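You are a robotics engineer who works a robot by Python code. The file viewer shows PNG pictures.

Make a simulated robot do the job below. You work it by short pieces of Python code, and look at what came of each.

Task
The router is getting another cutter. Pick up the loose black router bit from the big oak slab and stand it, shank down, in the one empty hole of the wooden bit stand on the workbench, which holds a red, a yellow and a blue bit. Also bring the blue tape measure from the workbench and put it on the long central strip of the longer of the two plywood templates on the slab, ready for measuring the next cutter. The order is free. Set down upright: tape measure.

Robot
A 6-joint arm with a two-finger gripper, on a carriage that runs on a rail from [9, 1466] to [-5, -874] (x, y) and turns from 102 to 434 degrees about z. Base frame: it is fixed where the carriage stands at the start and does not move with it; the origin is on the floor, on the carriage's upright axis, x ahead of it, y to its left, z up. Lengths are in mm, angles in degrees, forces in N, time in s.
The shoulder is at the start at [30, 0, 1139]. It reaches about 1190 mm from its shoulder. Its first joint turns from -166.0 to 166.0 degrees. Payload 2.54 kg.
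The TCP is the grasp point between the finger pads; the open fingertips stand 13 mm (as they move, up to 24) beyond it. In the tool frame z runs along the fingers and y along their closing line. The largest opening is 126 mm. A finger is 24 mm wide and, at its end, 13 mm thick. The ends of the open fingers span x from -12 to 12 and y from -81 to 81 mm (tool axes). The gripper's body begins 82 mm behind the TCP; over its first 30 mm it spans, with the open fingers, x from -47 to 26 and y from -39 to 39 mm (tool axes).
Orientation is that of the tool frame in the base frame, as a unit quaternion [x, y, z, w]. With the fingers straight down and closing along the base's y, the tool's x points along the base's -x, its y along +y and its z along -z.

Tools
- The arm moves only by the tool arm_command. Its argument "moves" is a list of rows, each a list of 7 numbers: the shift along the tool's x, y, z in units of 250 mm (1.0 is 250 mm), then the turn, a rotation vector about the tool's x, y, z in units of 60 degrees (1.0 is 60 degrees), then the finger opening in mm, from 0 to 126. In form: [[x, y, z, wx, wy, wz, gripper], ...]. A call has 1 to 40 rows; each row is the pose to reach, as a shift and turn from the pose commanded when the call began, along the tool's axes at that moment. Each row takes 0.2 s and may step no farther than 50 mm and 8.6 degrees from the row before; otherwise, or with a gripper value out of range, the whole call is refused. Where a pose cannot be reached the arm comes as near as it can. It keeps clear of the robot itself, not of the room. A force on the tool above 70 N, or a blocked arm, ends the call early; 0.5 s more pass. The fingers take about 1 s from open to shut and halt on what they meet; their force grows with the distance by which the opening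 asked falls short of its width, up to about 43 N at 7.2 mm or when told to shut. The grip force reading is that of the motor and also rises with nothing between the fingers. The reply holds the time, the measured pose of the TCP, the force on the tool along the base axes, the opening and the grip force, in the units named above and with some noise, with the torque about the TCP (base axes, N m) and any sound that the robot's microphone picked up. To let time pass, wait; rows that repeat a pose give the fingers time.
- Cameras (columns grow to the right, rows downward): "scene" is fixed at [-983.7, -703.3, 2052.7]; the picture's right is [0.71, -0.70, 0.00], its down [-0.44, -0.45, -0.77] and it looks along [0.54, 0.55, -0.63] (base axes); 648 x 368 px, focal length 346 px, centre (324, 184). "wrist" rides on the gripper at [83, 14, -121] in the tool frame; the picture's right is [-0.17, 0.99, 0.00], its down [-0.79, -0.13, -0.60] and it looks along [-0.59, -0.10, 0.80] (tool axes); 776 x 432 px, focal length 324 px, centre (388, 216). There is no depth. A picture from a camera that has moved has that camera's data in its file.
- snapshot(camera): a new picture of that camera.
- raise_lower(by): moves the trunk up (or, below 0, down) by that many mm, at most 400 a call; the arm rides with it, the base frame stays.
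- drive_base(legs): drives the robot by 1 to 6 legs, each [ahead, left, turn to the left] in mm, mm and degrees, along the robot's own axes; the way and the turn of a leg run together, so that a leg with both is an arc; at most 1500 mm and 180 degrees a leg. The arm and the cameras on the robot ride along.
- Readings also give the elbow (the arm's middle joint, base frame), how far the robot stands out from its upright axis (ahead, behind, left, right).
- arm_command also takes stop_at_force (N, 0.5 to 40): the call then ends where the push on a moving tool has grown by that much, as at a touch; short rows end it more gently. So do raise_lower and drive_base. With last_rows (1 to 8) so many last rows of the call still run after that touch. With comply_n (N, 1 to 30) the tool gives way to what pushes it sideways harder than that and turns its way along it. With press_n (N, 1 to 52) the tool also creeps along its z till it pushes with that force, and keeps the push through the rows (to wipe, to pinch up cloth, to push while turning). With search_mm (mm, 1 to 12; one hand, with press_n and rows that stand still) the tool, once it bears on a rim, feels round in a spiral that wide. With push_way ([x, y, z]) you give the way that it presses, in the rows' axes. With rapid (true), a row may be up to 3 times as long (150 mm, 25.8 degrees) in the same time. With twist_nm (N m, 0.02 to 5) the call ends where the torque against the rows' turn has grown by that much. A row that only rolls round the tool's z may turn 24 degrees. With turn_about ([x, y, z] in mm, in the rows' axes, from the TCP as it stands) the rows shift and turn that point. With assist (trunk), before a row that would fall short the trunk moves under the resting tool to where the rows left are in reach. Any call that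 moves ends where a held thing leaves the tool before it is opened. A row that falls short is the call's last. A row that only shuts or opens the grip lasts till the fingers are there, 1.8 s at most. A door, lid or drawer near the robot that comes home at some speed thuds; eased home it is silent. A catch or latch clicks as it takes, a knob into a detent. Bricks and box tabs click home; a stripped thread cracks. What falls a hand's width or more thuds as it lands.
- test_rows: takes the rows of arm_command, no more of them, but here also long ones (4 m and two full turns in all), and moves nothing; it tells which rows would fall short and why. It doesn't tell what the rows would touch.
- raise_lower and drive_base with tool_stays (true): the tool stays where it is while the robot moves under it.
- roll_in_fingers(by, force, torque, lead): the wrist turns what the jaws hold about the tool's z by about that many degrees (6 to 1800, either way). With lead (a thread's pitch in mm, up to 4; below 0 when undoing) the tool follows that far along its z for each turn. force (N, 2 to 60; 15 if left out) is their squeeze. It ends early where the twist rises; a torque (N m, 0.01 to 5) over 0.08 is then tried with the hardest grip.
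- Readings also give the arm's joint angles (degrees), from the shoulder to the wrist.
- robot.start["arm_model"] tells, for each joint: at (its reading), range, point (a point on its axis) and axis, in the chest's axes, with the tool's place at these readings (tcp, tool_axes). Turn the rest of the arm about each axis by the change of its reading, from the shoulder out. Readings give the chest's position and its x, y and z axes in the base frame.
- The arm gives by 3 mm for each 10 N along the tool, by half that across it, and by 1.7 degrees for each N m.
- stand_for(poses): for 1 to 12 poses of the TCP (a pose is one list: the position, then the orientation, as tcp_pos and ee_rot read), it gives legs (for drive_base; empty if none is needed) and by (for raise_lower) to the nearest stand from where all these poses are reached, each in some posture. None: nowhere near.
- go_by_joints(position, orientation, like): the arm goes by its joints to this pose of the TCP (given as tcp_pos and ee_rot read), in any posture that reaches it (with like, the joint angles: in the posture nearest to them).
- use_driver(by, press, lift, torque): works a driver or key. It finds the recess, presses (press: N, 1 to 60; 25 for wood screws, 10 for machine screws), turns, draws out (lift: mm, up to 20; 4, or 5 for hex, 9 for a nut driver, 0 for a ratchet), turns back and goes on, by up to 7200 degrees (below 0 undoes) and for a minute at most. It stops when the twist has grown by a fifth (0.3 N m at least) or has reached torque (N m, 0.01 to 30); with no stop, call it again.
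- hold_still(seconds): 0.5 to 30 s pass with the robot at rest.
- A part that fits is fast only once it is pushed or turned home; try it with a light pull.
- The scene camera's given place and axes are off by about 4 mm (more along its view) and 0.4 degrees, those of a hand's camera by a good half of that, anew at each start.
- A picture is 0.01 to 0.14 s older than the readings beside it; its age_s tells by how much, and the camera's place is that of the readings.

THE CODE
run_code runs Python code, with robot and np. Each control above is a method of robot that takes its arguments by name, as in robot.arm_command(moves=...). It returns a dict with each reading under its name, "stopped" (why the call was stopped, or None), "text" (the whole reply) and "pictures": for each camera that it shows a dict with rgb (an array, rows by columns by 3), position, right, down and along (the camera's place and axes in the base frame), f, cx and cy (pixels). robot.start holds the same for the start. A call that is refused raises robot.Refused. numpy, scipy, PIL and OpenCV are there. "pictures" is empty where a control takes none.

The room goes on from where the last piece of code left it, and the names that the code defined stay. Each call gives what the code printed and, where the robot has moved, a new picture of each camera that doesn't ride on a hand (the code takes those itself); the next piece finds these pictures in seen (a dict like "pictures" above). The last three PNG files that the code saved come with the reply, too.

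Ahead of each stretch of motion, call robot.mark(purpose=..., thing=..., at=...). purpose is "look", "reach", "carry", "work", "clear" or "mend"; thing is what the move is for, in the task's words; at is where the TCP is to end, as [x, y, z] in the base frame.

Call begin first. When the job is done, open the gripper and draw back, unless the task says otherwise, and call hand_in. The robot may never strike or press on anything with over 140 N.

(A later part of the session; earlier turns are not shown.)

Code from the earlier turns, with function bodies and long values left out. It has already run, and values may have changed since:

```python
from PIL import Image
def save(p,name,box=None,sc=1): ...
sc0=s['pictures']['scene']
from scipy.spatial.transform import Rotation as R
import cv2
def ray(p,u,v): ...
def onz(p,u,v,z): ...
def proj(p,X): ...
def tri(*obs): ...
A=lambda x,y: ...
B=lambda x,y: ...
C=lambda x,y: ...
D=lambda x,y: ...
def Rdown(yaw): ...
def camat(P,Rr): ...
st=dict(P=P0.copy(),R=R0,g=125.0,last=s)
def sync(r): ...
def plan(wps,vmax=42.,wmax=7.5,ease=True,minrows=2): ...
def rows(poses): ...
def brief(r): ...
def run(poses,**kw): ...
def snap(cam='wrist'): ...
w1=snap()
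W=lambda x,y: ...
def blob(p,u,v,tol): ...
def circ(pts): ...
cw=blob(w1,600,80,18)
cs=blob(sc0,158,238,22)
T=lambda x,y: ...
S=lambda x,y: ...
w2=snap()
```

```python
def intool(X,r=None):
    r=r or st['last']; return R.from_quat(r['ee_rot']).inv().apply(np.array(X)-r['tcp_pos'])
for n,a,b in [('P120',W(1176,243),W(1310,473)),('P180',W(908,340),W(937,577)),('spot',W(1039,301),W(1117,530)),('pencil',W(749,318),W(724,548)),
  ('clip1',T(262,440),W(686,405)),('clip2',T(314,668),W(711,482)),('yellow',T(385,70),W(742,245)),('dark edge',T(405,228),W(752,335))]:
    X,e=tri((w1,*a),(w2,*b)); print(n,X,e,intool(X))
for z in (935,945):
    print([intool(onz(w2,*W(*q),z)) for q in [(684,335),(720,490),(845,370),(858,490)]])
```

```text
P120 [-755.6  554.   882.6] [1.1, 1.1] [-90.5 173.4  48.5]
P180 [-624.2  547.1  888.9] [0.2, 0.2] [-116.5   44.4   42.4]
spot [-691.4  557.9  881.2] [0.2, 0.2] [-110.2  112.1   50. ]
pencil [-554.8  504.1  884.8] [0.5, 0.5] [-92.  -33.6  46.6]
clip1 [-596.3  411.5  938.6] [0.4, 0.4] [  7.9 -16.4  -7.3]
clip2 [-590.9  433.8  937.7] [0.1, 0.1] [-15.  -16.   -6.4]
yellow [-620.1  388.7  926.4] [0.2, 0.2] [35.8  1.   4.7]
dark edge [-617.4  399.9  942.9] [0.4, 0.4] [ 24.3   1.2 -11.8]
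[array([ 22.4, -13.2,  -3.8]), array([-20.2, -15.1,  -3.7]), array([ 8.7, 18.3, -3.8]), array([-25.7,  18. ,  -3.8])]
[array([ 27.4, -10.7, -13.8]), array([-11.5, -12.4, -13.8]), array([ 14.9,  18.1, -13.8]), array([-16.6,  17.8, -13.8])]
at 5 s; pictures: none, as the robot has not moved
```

```python
robot.mark(purpose='reach',thing='blue tape measure',at=[-610,424,930])
r=run([(st['P'],st['R'],24.0)])
w3=snap(); save(w3,'a.png',None,1.5)
mask=np.zeros((432,776),np.uint8)
cv2.fillPoly(mask,[np.array([(168,432),(200,365),(260,352),(260,240),(330,165),(345,90),(420,90),(460,140),(530,200),(535,330),(575,335),(622,432)])],1)
def vis(c,X):
    if (np.array(X)-c['position'])@c['along']<=0: return False
    u,v=proj(c,X); return 0<=u<776 and 0<=v<432 and not mask[int(v),int(u)]
far=[(x,y,800) for x in range(600,1400,100) for y in range(-1900,-950,100)]
near=[(x,y,800) for x in range(650,1400,100) for y in range(-150,100,50)]
for z in (1120,1200,1280):
    print(z,[(y,int(100*np.mean([vis(camat([740,-62,z],Rdown(y)),X) for X in far])),int(100*np.mean([vis(camat([740,-62,z],Rdown(y)),X) for X in near]))) for y in range(50,180,10)])
```

```text
{'stopped': None, 'time_s': 5.7, 'tcp_pos': [-609.9, 423.1, 931.0], 'ee_rot': [-0.613, 0.79, 0.0, 0.001], 'force': [-0.2, 0.6, 0.9], 'moment': [-0.01, 0.0, 0.0], 'opening': 33.2, 'gripper_force': 42.6, 'joint angles': [-146.6, 50.5, 0.0, 128.4, -0.1, 90.1, 71.0], 'robot x, y, heading': [0.4, 1.3, 0.2]}
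1120 [(50, 26, 22), (60, 35, 20), (70, 31, 22), (80, 18, 32), (90, 5, 37), (100, 0, 60), (110, 0, 65), (120, 0, 80), (130, 6, 77), (140, 26, 70), (150, 36, 57), (160, 35, 40), (170, 20, 22)]
1200 [(50, 38, 17), (60, 56, 22), (70, 55, 20), (80, 25, 30), (90, 5, 42), (100, 0, 55), (110, 0, 75), (120, 0, 85), (130, 11, 80), (140, 41, 70), (150, 58, 55), (160, 55, 37), (170, 26, 22)]
1280 [(50, 47, 20), (60, 66, 22), (70, 63, 25), (80, 30, 30), (90, 5, 45), (100, 0, 57), (110, 0, 82), (120, 2, 82), (130, 18, 82), (140, 51, 72), (150, 77, 52), (160, 66, 35), (170, 33, 20)]
at 6 s; pictures: scene, a.png
```

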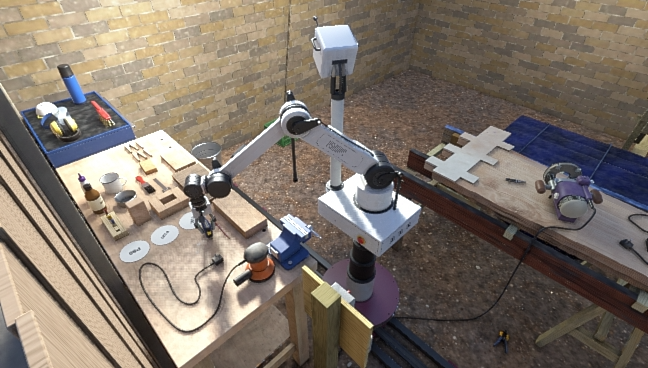

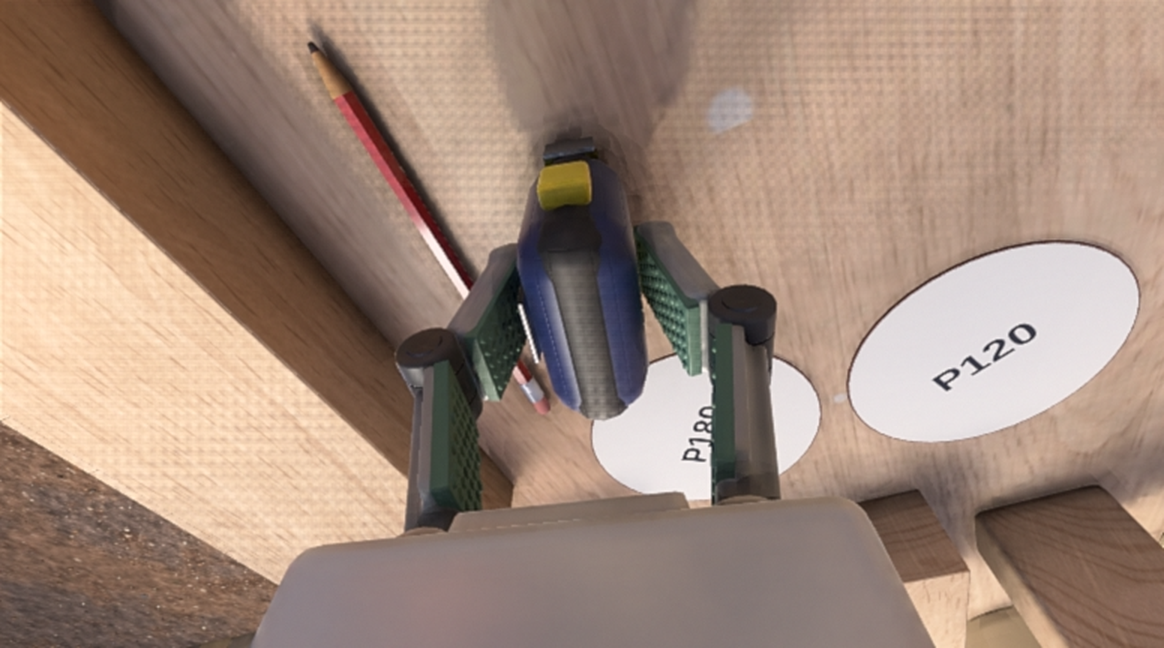

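```python
robot.mark(purpose='carry',thing='blue tape measure',at=[800,-57,860])
r=run(plan([([-609,424,1010],Rdown(258),24),([-609,424,1220],Rdown(298),24)]))
w4=snap(); save(w4,'a.png',None,2)
```

```text
time_s: 7.5
tcp_pos: [-610.7, 423.8, 1109.9]
ee_rot: [0.745, -0.667, 0.0, 0.0]
force: [0.0, 1.0, 0.3]
moment: [-0.03, -0.04, 0.01]
opening: 22.5
gripper_force: 0.9
joint angles: [-146.5, 38.6, 0.0, 110.2, -0.1, 90.0, 50.2]
elbow: [-202.2, 154.9, 1489.9]
joints allow a turn about the tool's z of: [120.0, -220.0]
trunk travel left (down, up): [-359.0, 131.0]
robot x, y, heading: [0.4, 1.4, 0.2]
stands out: [237.0, 662.0, 1697.0, 1105.0]
chest position: [-1.6, 1.5, 1139.4]
chest axes: [[1.0, 0.0001, 0.0008], [-0.0001, 1.0, -0.0005], [-0.0008, 0.0005, 1.0]]
heard: thud
stopped in row 7: the held thing left the tool; the commanded pose is now the measured one
at 8 s; pictures: scene, a.png
```

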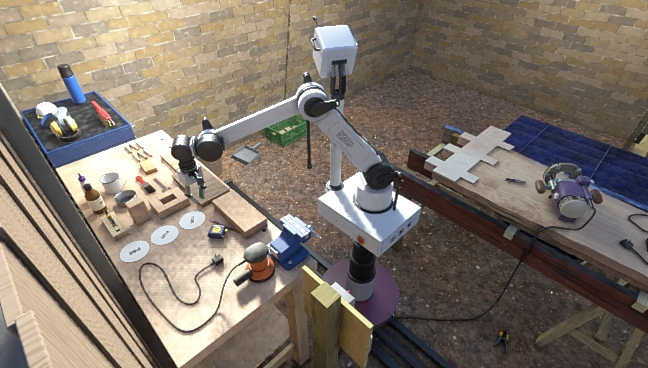

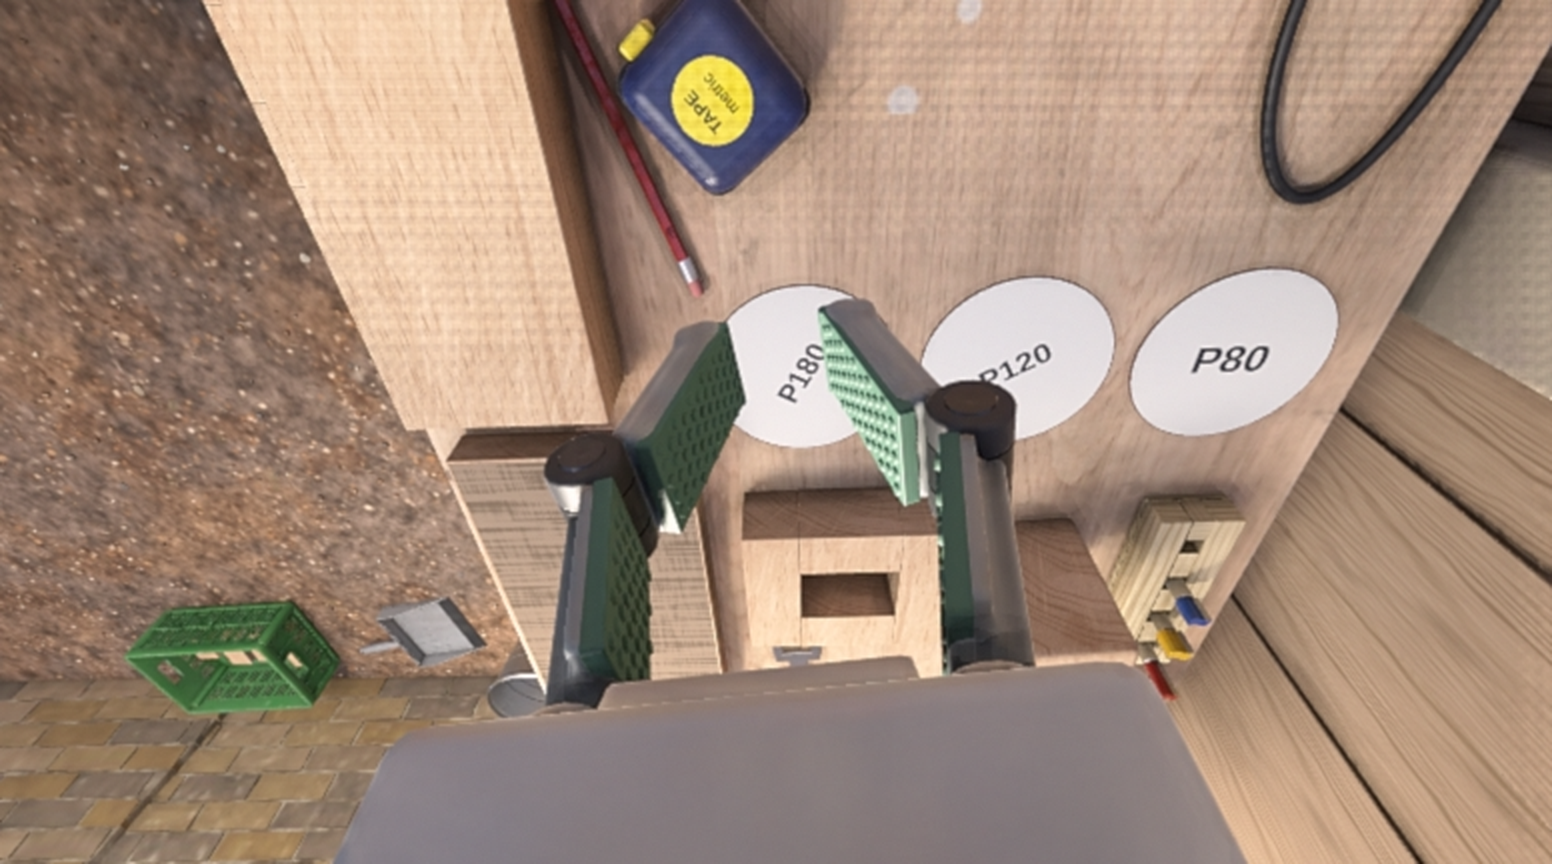

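```python
sc1=seen['scene']
save(w4,'a.png',(270,0,440,160),7)
save(sc1,'b.png',(195,212,240,247),22)
save(w4,'c.png',(540,230,650,360),8)
print('pencil end now',onz(w4,*W(699,293),886))
print('P80',onz(w4,*W(1230,358),883),onz(sc0,*D(448,612),883),'P180',onz(w4,*W(800,372),883))
print('label',onz(w4,*W(712,100),919))
print('hole',tri((w4,*W(1190,545)),(w1,660+597/6,130+412/6)))
```

```text
pencil end now [-562.3  496.1  886. ]
P80 [-882.3  558.5  883. ] [-882.5  560.8  883. ] P180 [-618.1  553.8  883. ]
label [-584.6  392.1  919. ]
hole (array([-824.6,  609.8,  984.9]), [2.1, 2.1])
at 8 s; pictures: a.png, b.png, c.png
```

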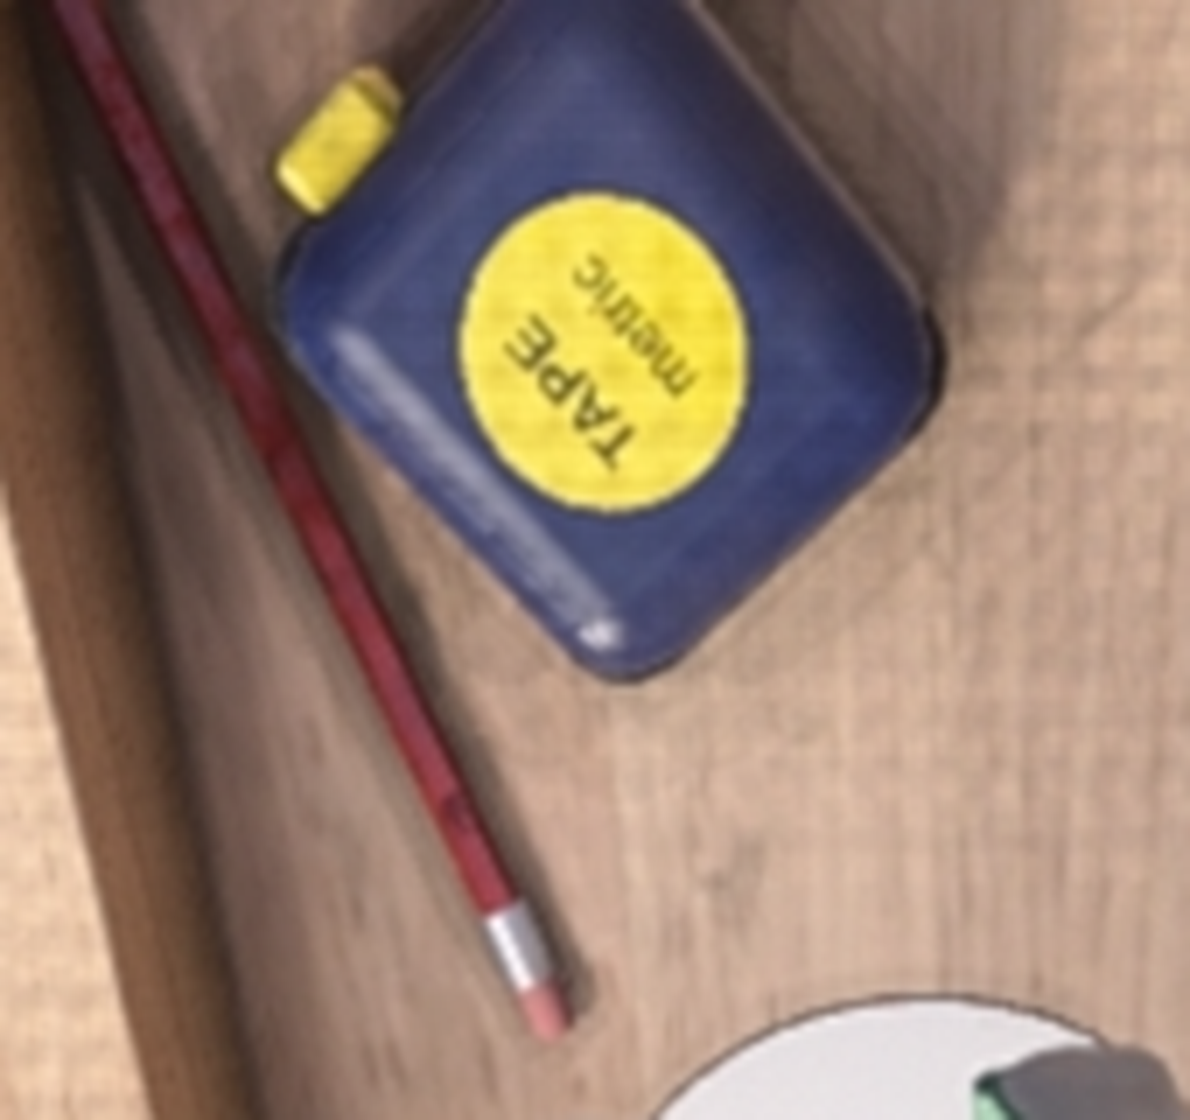

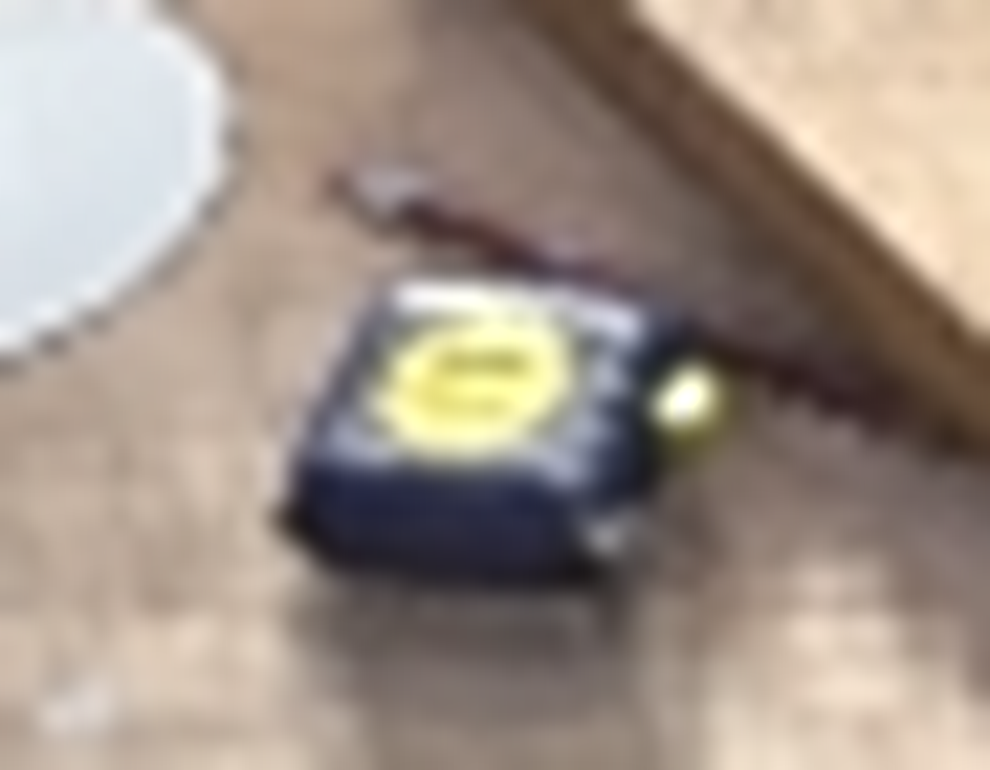

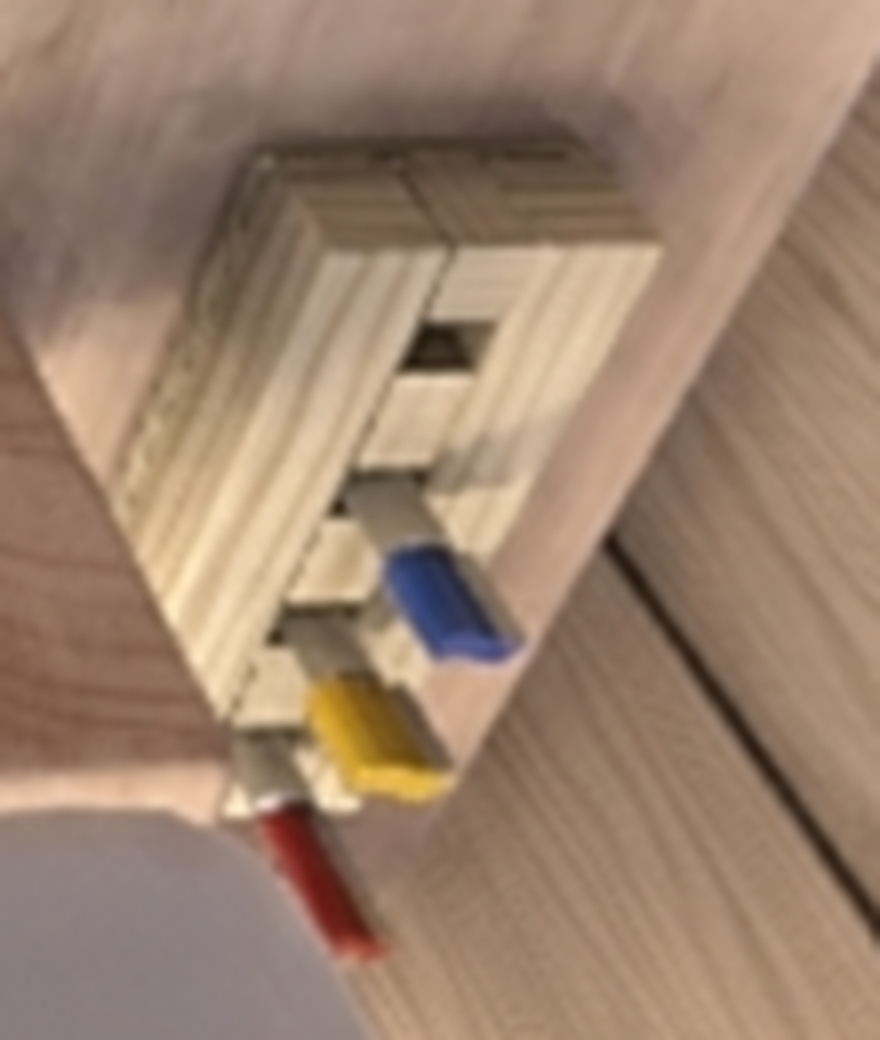

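```python
E=lambda x,y:(270+x/7,y/7)
ang=lambda v:round(float(np.degrees(np.arctan2(v[1],v[0]))),1)
a,b=onz(w2,*W(724,548),886),onz(w2,*W(414,58),886); print('pencil before',a,b,ang(a-b),np.linalg.norm(a-b))
a,b=onz(w4,*E(552,1035),886),onz(w4,*E(72,0),886); print('pencil now',a,b,ang(a-b))
z=903
edges={'top':[(300,368),(575,655)],'back':[(680,655),(915,438)],'base':[(920,305),(700,5)],'front':[(305,222),(500,5)]}
for k,(p,q) in edges.items():
    a,b=onz(w4,*E(*p),z),onz(w4,*E(*q),z); print(k,a,b,ang(b-a))
print('button',[onz(w4,*E(*q),908) for q in [(275,172),(352,80),(395,125),(318,213)]])
print('label',[onz(w4,*E(*q),918) for q in [(605,352)]], tri((w4,*E(605,352)),(sc1,195+472/22,212+387/22)))
print('block',tri((w1,*W(712,472)),(w4,*W(610,425))),[onz(w4,*W(*q),883) for q in [(622,378),(548,10)]],[onz(w2,*W(*q),883) for q in [(684,635),(140,5)]])
print('block top',[onz(w4,*W(*q),925) for q in [(610,425),(508,5)]],[onz(w1,*W(*q),925) for q in [(712,472),(395,5)]], onz(sc0,*A(1030,607),925),onz(sc0,*A(1135,545),925))
print('plug',onz(sc0,*A(888,745),905),'sander top',onz(sc0,*A(1080,700),1020))
```

```text
pencil before [-555.8  503.2  886. ] [-563.4  333.3  886. ] 87.5 170.08826720173886
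pencil now [-561.4  497.8  886. ] [-518.9  354.   886. ] 106.4
top [-543.3  394.6  903. ] [-574.7  433.   903. ] 129.3
back [-589.4  433.8  903. ] [-623.3  407.6  903. ] -142.2
base [-624.5  391.8  903. ] [-599.1  358.1  903. ] -53.0
front [-547.2  378.1  903. ] [-575.   356.7  903. ] -142.6
button [array([-545.6,  372. ,  908. ]), array([-556.8,  363. ,  908. ]), array([-561.2,  367.9,  908. ]), array([-550. ,  376.6,  908. ])]
label [array([-584.8,  392.5,  918. ])] (array([-581.3,  391.1,  919.3]), [3.8, 3.8])
block (array([-500. ,  570. ,  908.4]), [0.2, 0.2]) [array([-506.2,  552. ,  883. ]), array([-511.5,  357.5,  883. ])] [array([-514.5,  547. ,  883. ]), array([-514.1,  300.7,  883. ])]
block top [array([-506.,  558.,  925.]), array([-508.8,  352.9,  925. ])] [array([-507.8,  558.3,  925. ]), array([-507.1,  332.6,  925. ])] [-492.7  283.7  925. ] [-379.9  280.2  925. ]
plug [-657.   254.9  905. ] sander top [-562.4   93.6 1020. ]
at 8 s; pictures: none, as the robot has not moved
```

```python
def ontooly(p,r_pose,u,v,y):
    P,Rr=r_pose; o,d=ray(p,u,v); o=Rr.inv().apply(o-P); d=Rr.inv().apply(d); return o+d*(y-o[1])/d[1]
c0=camat(np.zeros(3),R.identity())
I=(np.zeros(3),R.identity())
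print('pad corners 70.7',[ontooly(c0,I,*W(*q),-35.8) for q in [(626,338),(654,415),(612,545),(577,463)]],[ontooly(c0,I,*W(*q),35.8) for q in [(925,291),(927,375),(975,492),(980,403)]])
def Rlean(hd,tilt,camtop):
    """tool z leans toward heading hd by tilt from vertical; camtop: camera on the side it leans toward"""
    a=np.radians(hd);t=np.radians(tilt);h=np.array([np.cos(a),np.sin(a),0]);dn=np.array([0,0,-1.])
    z=np.cos(t)*dn+np.sin(t)*h; x=np.cos(t)*h-np.sin(t)*dn
    if not camtop: x=-x
    return R.from_matrix(np.c_[x,np.cross(z,x),z])
fv=np.array([0.609,-0.793,0]); bv=np.array([-0.793,-0.609,0])
Rg=Rlean(217.5,25,False)
Pg=np.array([-584.4,393.3,911])-5*bv+2*fv
Ppre=Pg-95*Rg.apply([0,0,1])
pl=plan([(Ppre,Rg,100)])
print(Pg,Ppre,len(pl),robot.test_rows(moves=rows(pl+[(Pg,Rg,100),(Pg+[0,0,250],Rlean(60,65,True),0)]))['text'])
save(sc1,'a.png',(165,125,235,210),10)
```

```text
pad corners 70.7 [array([ 15.6, -35.8,  20.3]), array([ -8.5, -35.8,  21.4]), array([ -5.2, -35.8, -29.1]), array([ 15.9, -35.8, -28.2])] [array([18.8, 35.8, 14.2]), array([-4.3, 35.8, 15.5]), array([  0.1,  35.8, -32.2]), array([ 21.5,  35.8, -34.2])]
[-579.2  394.8  911. ] [-547.4  419.2  997.1] 17 every row is in reach
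at 8 s; pictures: scene, a.png
```

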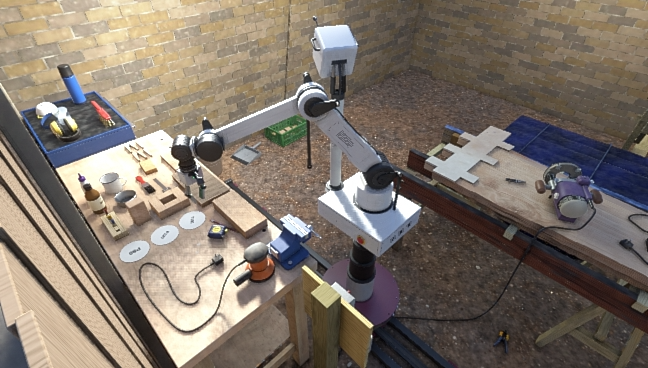

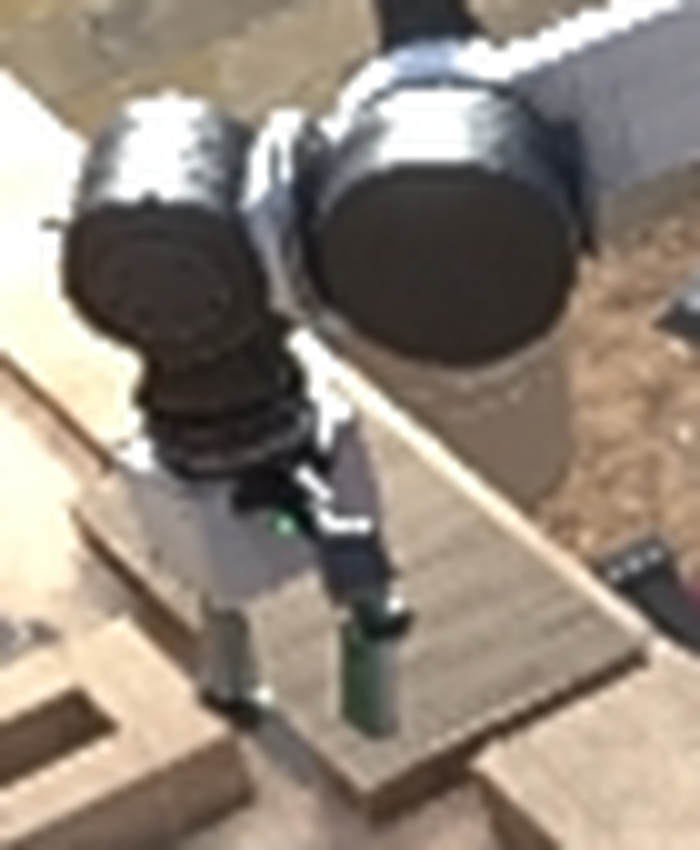

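```python
robot.mark(purpose='mend',thing='blue tape measure',at=[float(x) for x in Pg])
r=run(pl)
w5=snap(); save(w5,'a.png',None,2)
```

```text
{'stopped': None, 'time_s': 11.8, 'tcp_pos': [-546.5, 418.8, 995.9], 'ee_rot': [0.926, 0.31, -0.205, 0.071], 'force': [0.1, -0.7, 0.2], 'moment': [0.0, 0.05, 0.01], 'opening': 99.3, 'gripper_force': 0.1, 'joint angles': [-136.0, 39.3, 0.0, 131.9, 24.8, 86.3, -81.8], 'robot x, y, heading': [0.4, 1.3, 0.2]}
at 12 s; pictures: scene, a.png
```

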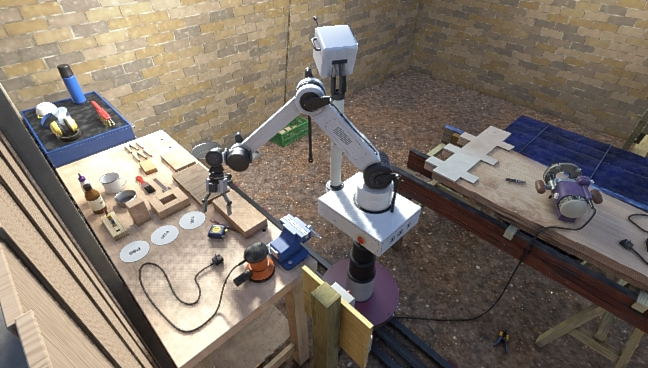

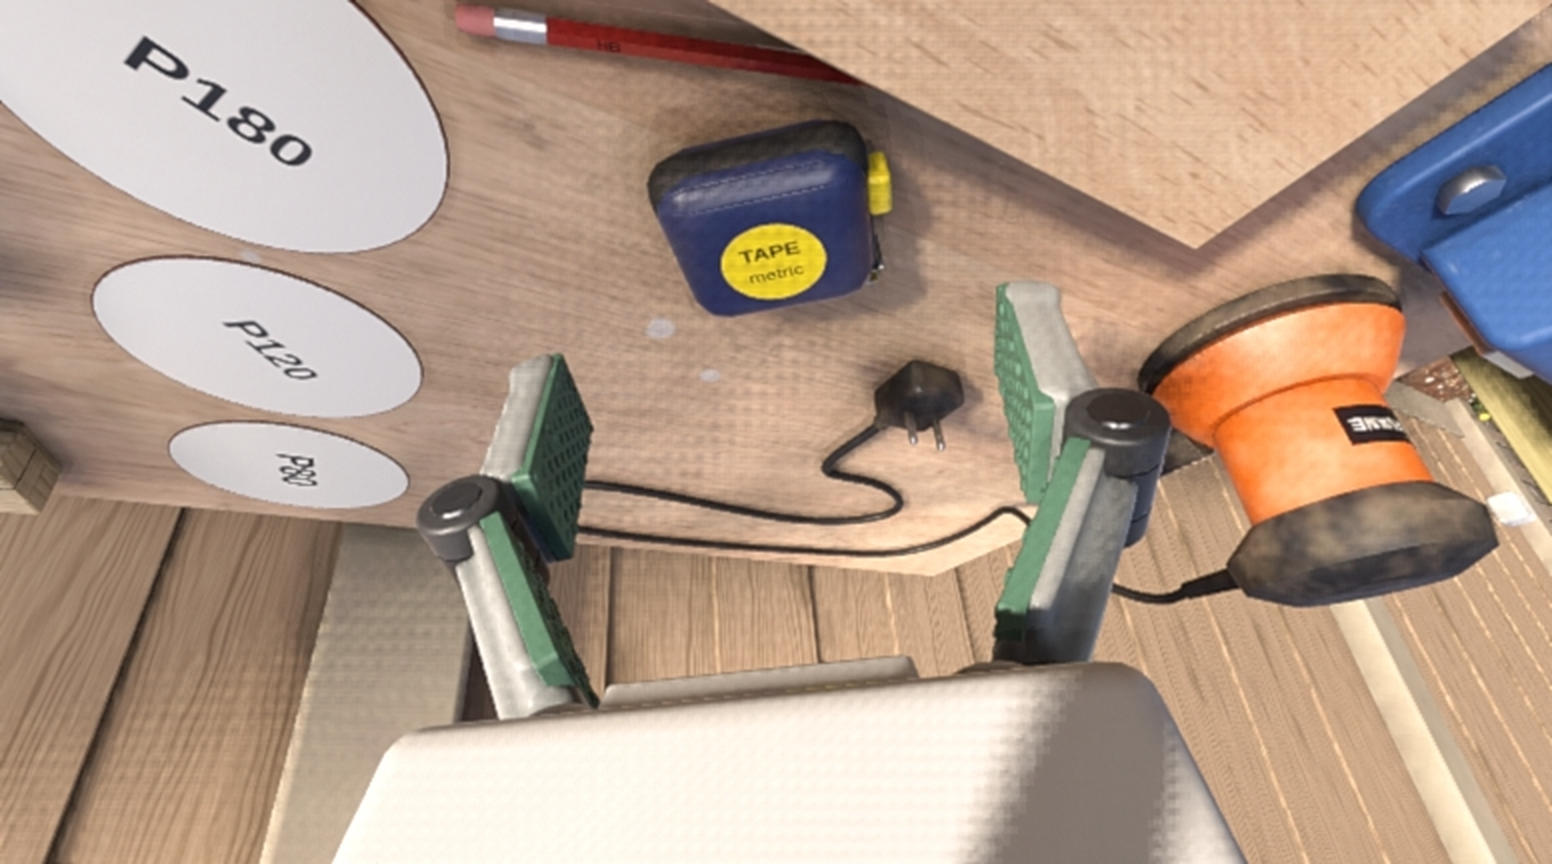

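```python
for n,a,b in [('label',E(605,352),W(774,261)),('spot',W(903,100),W(660,328)),('spot2',W(969,9),W(709,375)),('pencil',E(520,945),W(520,25)),('button',E(335,148),W(881,197))]:
    X,e=tri((w4,*a),(w5,*b)); print(n,X,e,'f,b',round(X@fv,1),round(X@bv,1),intool(X))
print('TCP goal f,b',Pg@fv,Pg@bv)
print('block corner',tri((w5,*W(1196,250)),(sc0,*A(1030,607))), onz(w5,*W(1196,250),927), onz(w5,*W(710,0),927))
print('sides',[(round(onz(w5,*W(*q),903)@fv,1),round(onz(w5,*W(*q),903)@bv,1)) for q in [(648,185),(690,290),(868,160),(872,270),(892,205)]])
save(w5,'a.png',(300,40,480,180),6)
```

```text
label [-583.5  393.6  908.1] [0.6, 0.6] f,b -667.5 223.0 [-3.3 -2.6 98.4]
spot [-674.  404.  876.] [0.6, 0.6] f,b -730.8 288.5 [-49.6 -65.5 155.3]
spot2 [-701.5  367.4  876.5] [1.0, 1.0] f,b -718.6 332.5 [-89.6 -53.  173.5]
pencil [-557.   485.5  878. ] [0.2, 0.2] f,b -724.3 146.0 [ 78.6 -60.1  93.1]
button [-550.8  369.8  898.6] [1.2, 1.2] f,b -628.7 211.6 [ 11.4  36.  102.3]
TCP goal f,b -665.78704 218.91084999999998
block corner (array([-499.6,  281.1,  929.7]), [5.1, 5.1]) [-505.4  279.7  927. ] [-504.6  451.8  927. ]
sides [(np.float64(-700.4), np.float64(186.1)), (np.float64(-701.0), np.float64(236.1)), (np.float64(-631.9), np.float64(191.9)), (np.float64(-632.2), np.float64(241.8)), (np.float64(-624.6), np.float64(211.7))]
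at 12 s; pictures: a.png
```

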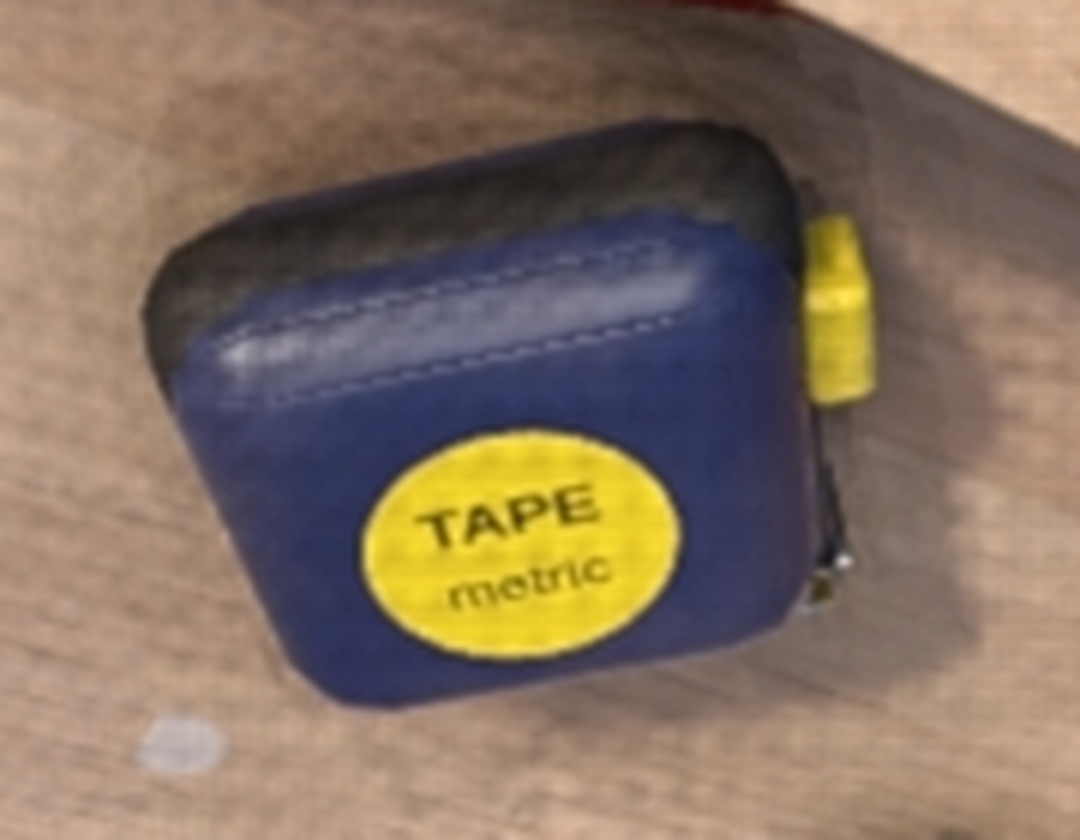

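```python
from scipy.optimize import least_squares
def corr(p,x):
    M=np.c_[p['right'],p['down'],p['along']]
    M2=M@R.from_rotvec(np.radians(x[3:6])).as_matrix()
    q=dict(p); q.update(position=np.array(p['position'])+M@x[:3],right=M2[:,0],down=M2[:,1],along=M2[:,2]); return q
def projN(p,X):
    d=X-p['position']; z=d@p['along']
    return np.stack([p['cx']+p['f']*(d@p['right'])/z,p['cy']+p['f']*(d@p['down'])/z],-1)
def ortho(p,x0,x1,y0,y1,z,res=0.5):
    xs=np.arange(x0,x1,res);ys=np.arange(y1,y0,-res);X,Y=np.meshgrid(xs,ys)
    uv=projN(p,np.stack([X,Y,np.full_like(X,z)],-1)).astype(np.float32)-0.5
    return cv2.remap(np.asarray(p['rgb']).astype(np.uint8),uv[...,0],uv[...,1],cv2.INTER_CUBIC)
os_=[ortho(p,-950,-500,280,640,880,0.6) for p in (w1,w2,w4,w5)]
Image.fromarray(np.vstack([np.hstack(os_[:2]),np.hstack(os_[2:])])).save('a.png')
```

```text
at 12 s; pictures: a.png
```

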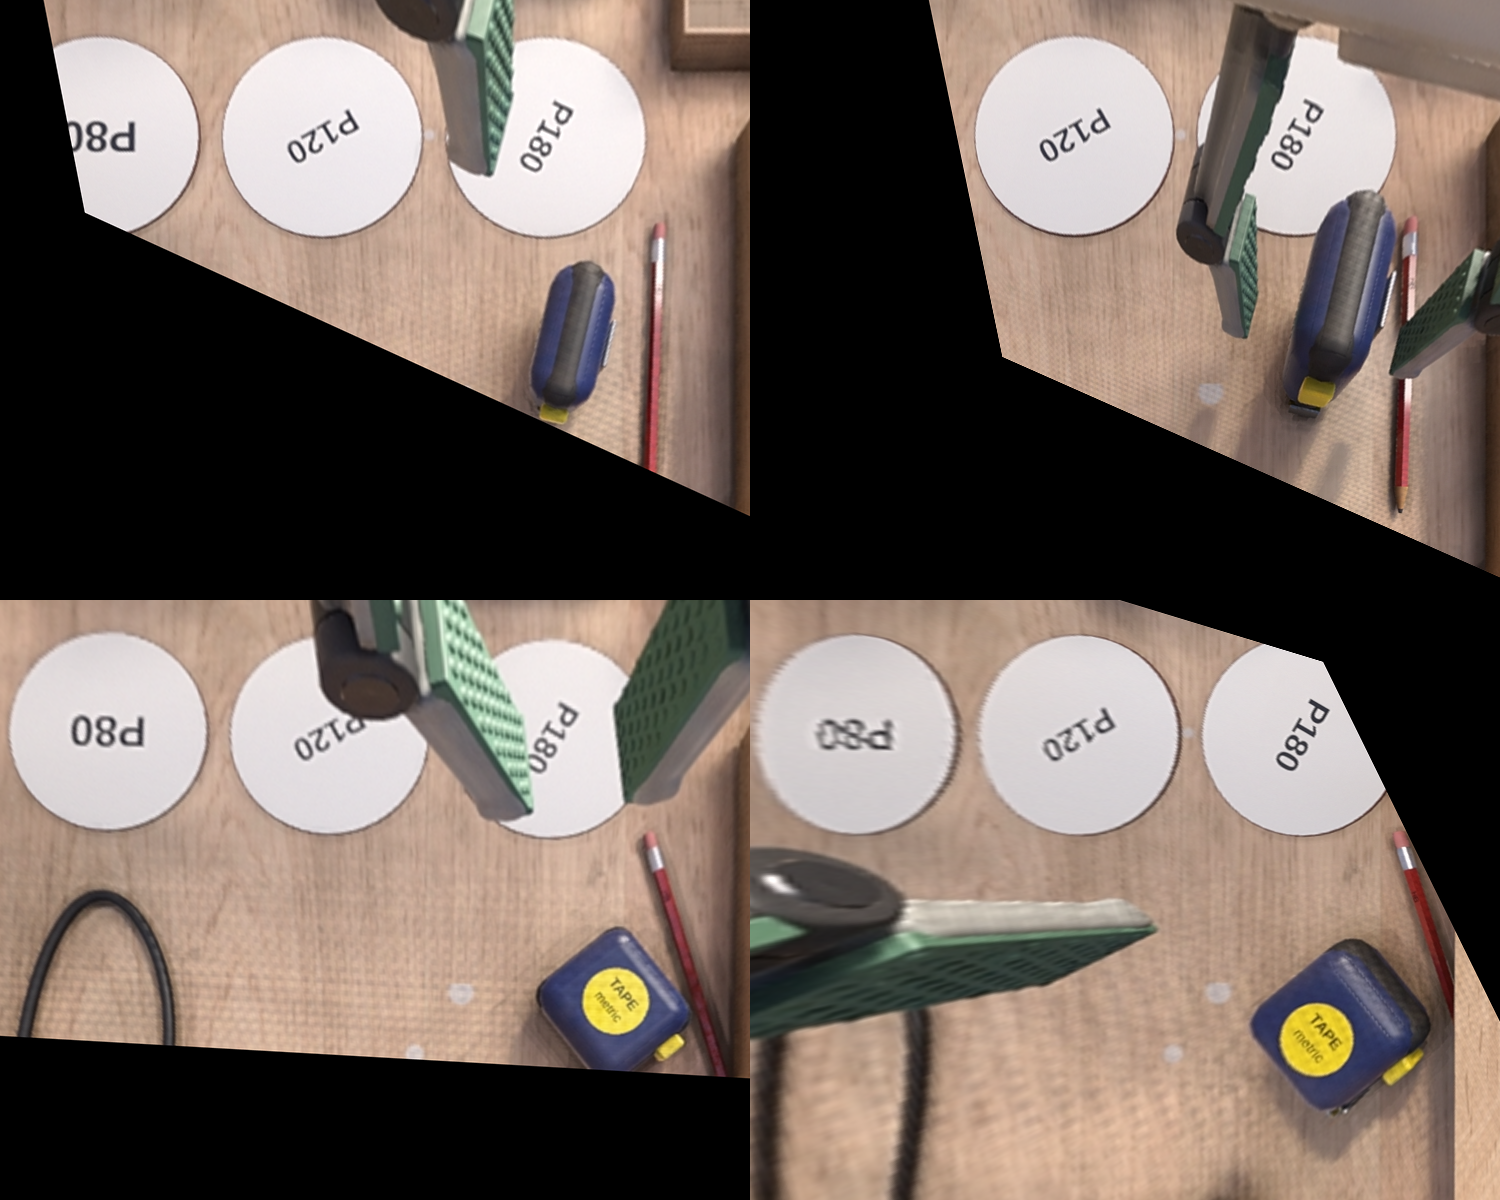

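```python
ZB=879.
Pg=-664.5*fv/ (fv@fv)+215*bv/(bv@bv)+[0,0,908]
robot.mark(purpose='mend',thing='blue tape measure',at=[float(x) for x in Pg])
r=run(plan([(Pg,Rg,96)],vmax=22))
w6=snap(); save(w6,'a.png',None,2)
```

```text
{'stopped': None, 'time_s': 13.8, 'tcp_pos': [-574.3, 394.4, 907.4], 'ee_rot': [0.927, 0.31, -0.202, 0.069], 'force': [0.0, 0.0, 0.4], 'moment': [0.04, -0.02, -0.01], 'opening': 95.5, 'gripper_force': 0.1, 'joint angles': [-139.2, 47.9, 0.0, 140.3, 24.2, 85.1, -78.9], 'robot x, y, heading': [0.4, 1.3, 0.2]}
at 14 s; pictures: scene, a.png
```

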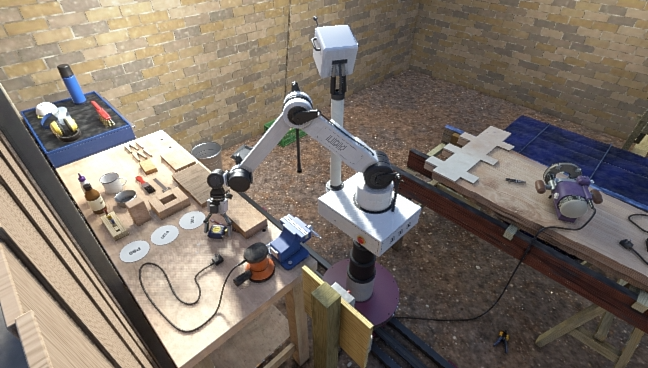

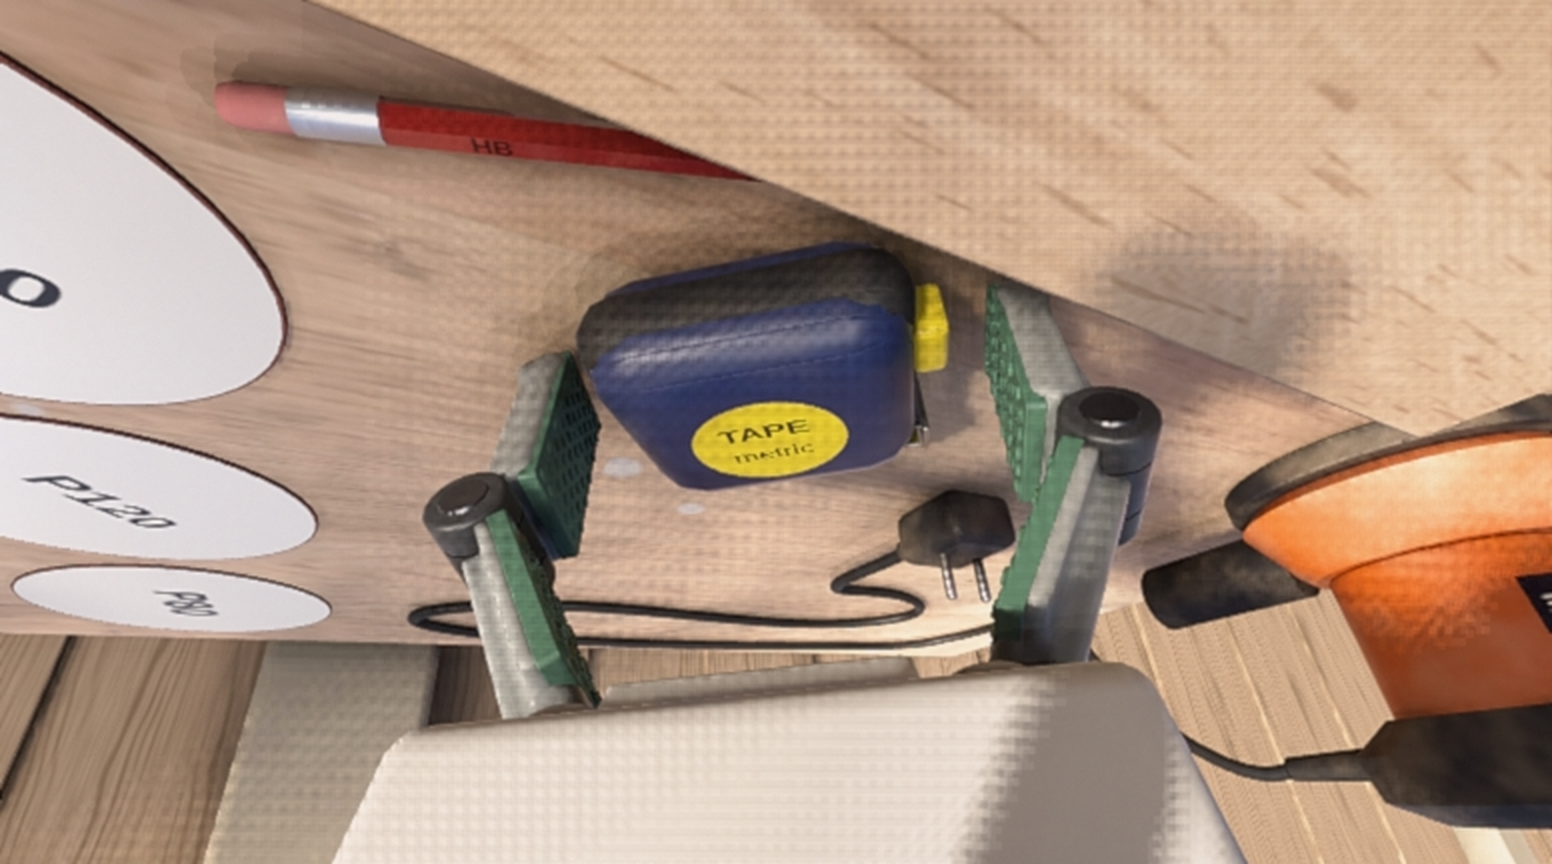

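```python
for n,a,b in [('label',W(774,261),W(770,439)),('spot',W(660,328),W(622,468)),('pencil',W(520,25),W(334,114)),('button corner',(300+872/6,40+288/6),W(946,330))]:
    X,e=tri((w5,*a),(w6,*b)); print(n,X,e,'f,b',round(X@fv,1),round(X@bv,1),intool(X))
Pt=np.array(st['last']['tcp_pos']);Rt=R.from_quat(st['last']['ee_rot'])
print([Pt+Rt.apply([x,0,20]) for x in(-12,12)])
```

```text
label [-580.1  394.9  911.4] [0.1, 0.1] f,b -666.5 219.5 [-5.6 -3.9 -1.9]
spot [-670.7  404.   878.3] [0.5, 0.5] f,b -728.8 285.8 [-52.7 -65.8  55.9]
pencil [-556.   485.1  880.9] [0.8, 0.8] f,b -723.3 145.5 [ 73.9 -61.5  -4.9]
button corner [-540.   374.3  902.5] [0.8, 0.8] f,b -625.7 200.3 [16.  36.7 -1.8]
[array([-589.6,  382.8,  894.2]), array([-572.2,  395.9,  884.2])]
at 14 s; pictures: none, as the robot has not moved
```

```python
r=run([(st['P'],st['R'],0.0)])
w7=snap(); save(w7,'a.png',None,2)
```

```text
{'stopped': None, 'time_s': 14.8, 'tcp_pos': [-574.2, 394.5, 907.6], 'ee_rot': [0.927, 0.31, -0.202, 0.069], 'force': [0.8, -0.1, 0.9], 'moment': [-0.02, 0.01, 0.02], 'opening': 75.9, 'gripper_force': 41.7, 'joint angles': [-139.2, 47.8, 0.0, 140.2, 24.2, 85.1, -78.9], 'robot x, y, heading': [0.4, 1.3, 0.2]}
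at 15 s; pictures: scene, a.png
```

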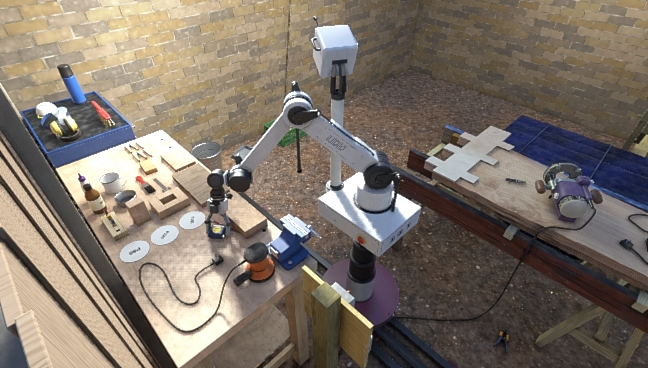

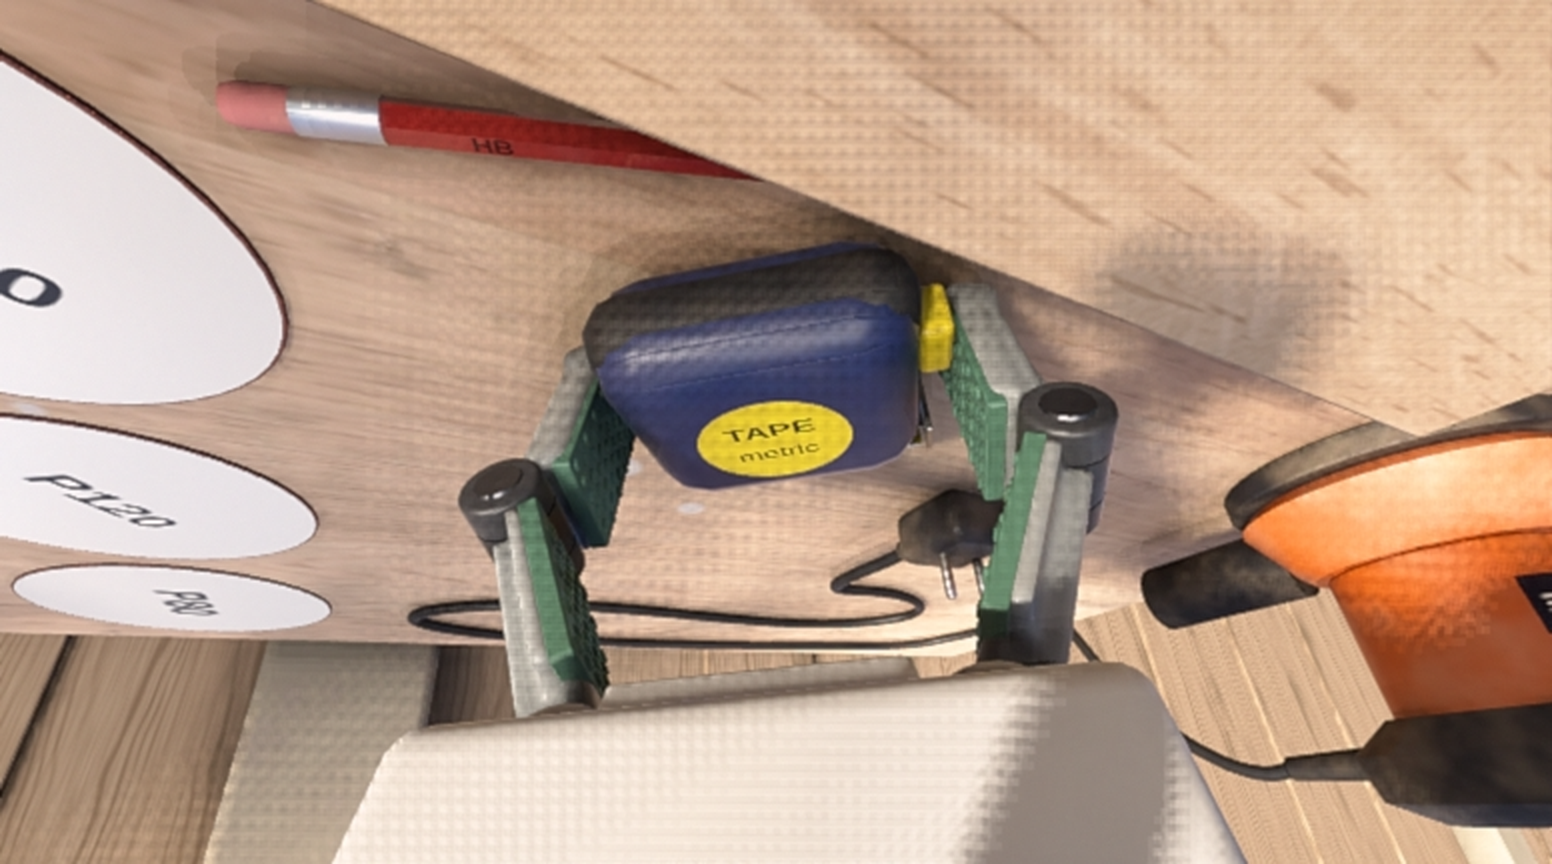

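```python
def polar(rad,a,z,sh=(30,1)): return np.array([sh[0]+rad*np.cos(np.radians(a)),sh[1]+rad*np.sin(np.radians(a)),z])
for a in (128,122,116,110):
    ps=[(st['P']+[0,0,150],Rdown(37.5),0),(polar(900,140,900),Rdown(37.5),0),(polar(900,a,850),Rdown(37.5),0)]
    print(a,robot.test_rows(moves=rows(ps))['text'])
mask=np.zeros((432,776),np.uint8)
cv2.fillPoly(mask,[np.array([(168,432),(200,365),(255,352),(230,240),(290,150),(420,118),(500,140),(560,200),(540,330),(575,335),(622,432)])],1)
for z in (1150,1250):
    print(z,[(h,int(100*np.mean([vis(camat([760,-60,z],Rlean(h,65,True)),X) for X in far])),int(100*np.mean([vis(camat([760,-60,z],Rlean(h,65,True)),X) for X in near]))) for h in range(-120,-20,10)])
```

```text
128 every row is in reach
122 every row is in reach
116 every row is in reach
110 every row is in reach
1150 [(-120, 53, 0), (-110, 28, 7), (-100, 12, 22), (-90, 3, 37), (-80, 0, 42), (-70, 0, 42), (-60, 0, 40), (-50, 0, 35), (-40, 0, 30), (-30, 0, 30)]
1250 [(-120, 77, 0), (-110, 51, 2), (-100, 31, 15), (-90, 18, 25), (-80, 12, 35), (-70, 10, 32), (-60, 5, 30), (-50, 7, 25), (-40, 8, 17), (-30, 7, 15)]
at 15 s; pictures: scene
```

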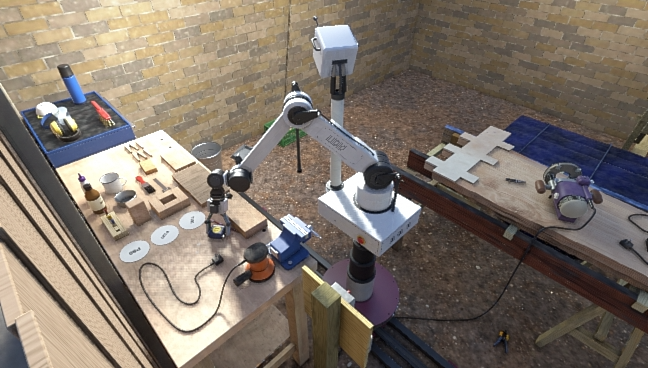

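```python
for th in (72,78,84):
  for z in (1150,1230):
    print(th,z,[(h,int(100*np.mean([vis(camat([780,-60,z],Rlean(h,th,True)),X) for X in far])),int(100*np.mean([vis(camat([780,-60,z],Rlean(h,th,True)),X) for X in near]))) for h in range(-100,-30,10)])
for a in (102,60):
    ps=[(st['P']+[0,0,150],Rdown(37.5),0),(polar(800,140,1000),Rdown(37.5),0),(polar(800,a,1000),Rdown(0),0)]
    print(a,robot.test_rows(moves=rows(ps))['text'])
```

```text
72 1150 [(-100, 47, 15), (-90, 32, 25), (-80, 22, 40), (-70, 16, 37), (-60, 11, 35), (-50, 12, 27), (-40, 8, 20)]
72 1230 [(-100, 72, 7), (-90, 53, 17), (-80, 41, 32), (-70, 33, 30), (-60, 30, 25), (-50, 32, 20), (-40, 27, 7)]
78 1150 [(-100, 96, 5), (-90, 82, 22), (-80, 65, 30), (-70, 53, 35), (-60, 50, 32), (-50, 45, 27), (-40, 35, 12)]
78 1230 [(-100, 100, 2), (-90, 98, 10), (-80, 91, 25), (-70, 78, 30), (-60, 70, 25), (-50, 70, 15), (-40, 55, 2)]
84 1150 [(-100, 100, 2), (-90, 100, 15), (-80, 100, 25), (-70, 100, 37), (-60, 100, 30), (-50, 98, 22), (-40, 68, 10)]
84 1230 [(-100, 100, 0), (-90, 100, 5), (-80, 100, 17), (-70, 100, 27), (-60, 100, 25), (-50, 100, 15), (-40, 78, 5)]
102 would fall short: row 3 (row 3: the arm would meet the robot's body; short by 197.0 mm and 15.0 degrees; the last pose is in reach with the trunk moved by 50.0 mm; with assist the robot looks for a place from which the rows are in reach)
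60 would fall short: row 3 (row 3: the arm would meet the robot's body; short by 832.0 mm and 31.0 degrees; another posture of the arm reaches the last pose; with assist the robot looks for a place from which the rows are in reach)
at 15 s; pictures: scene
```

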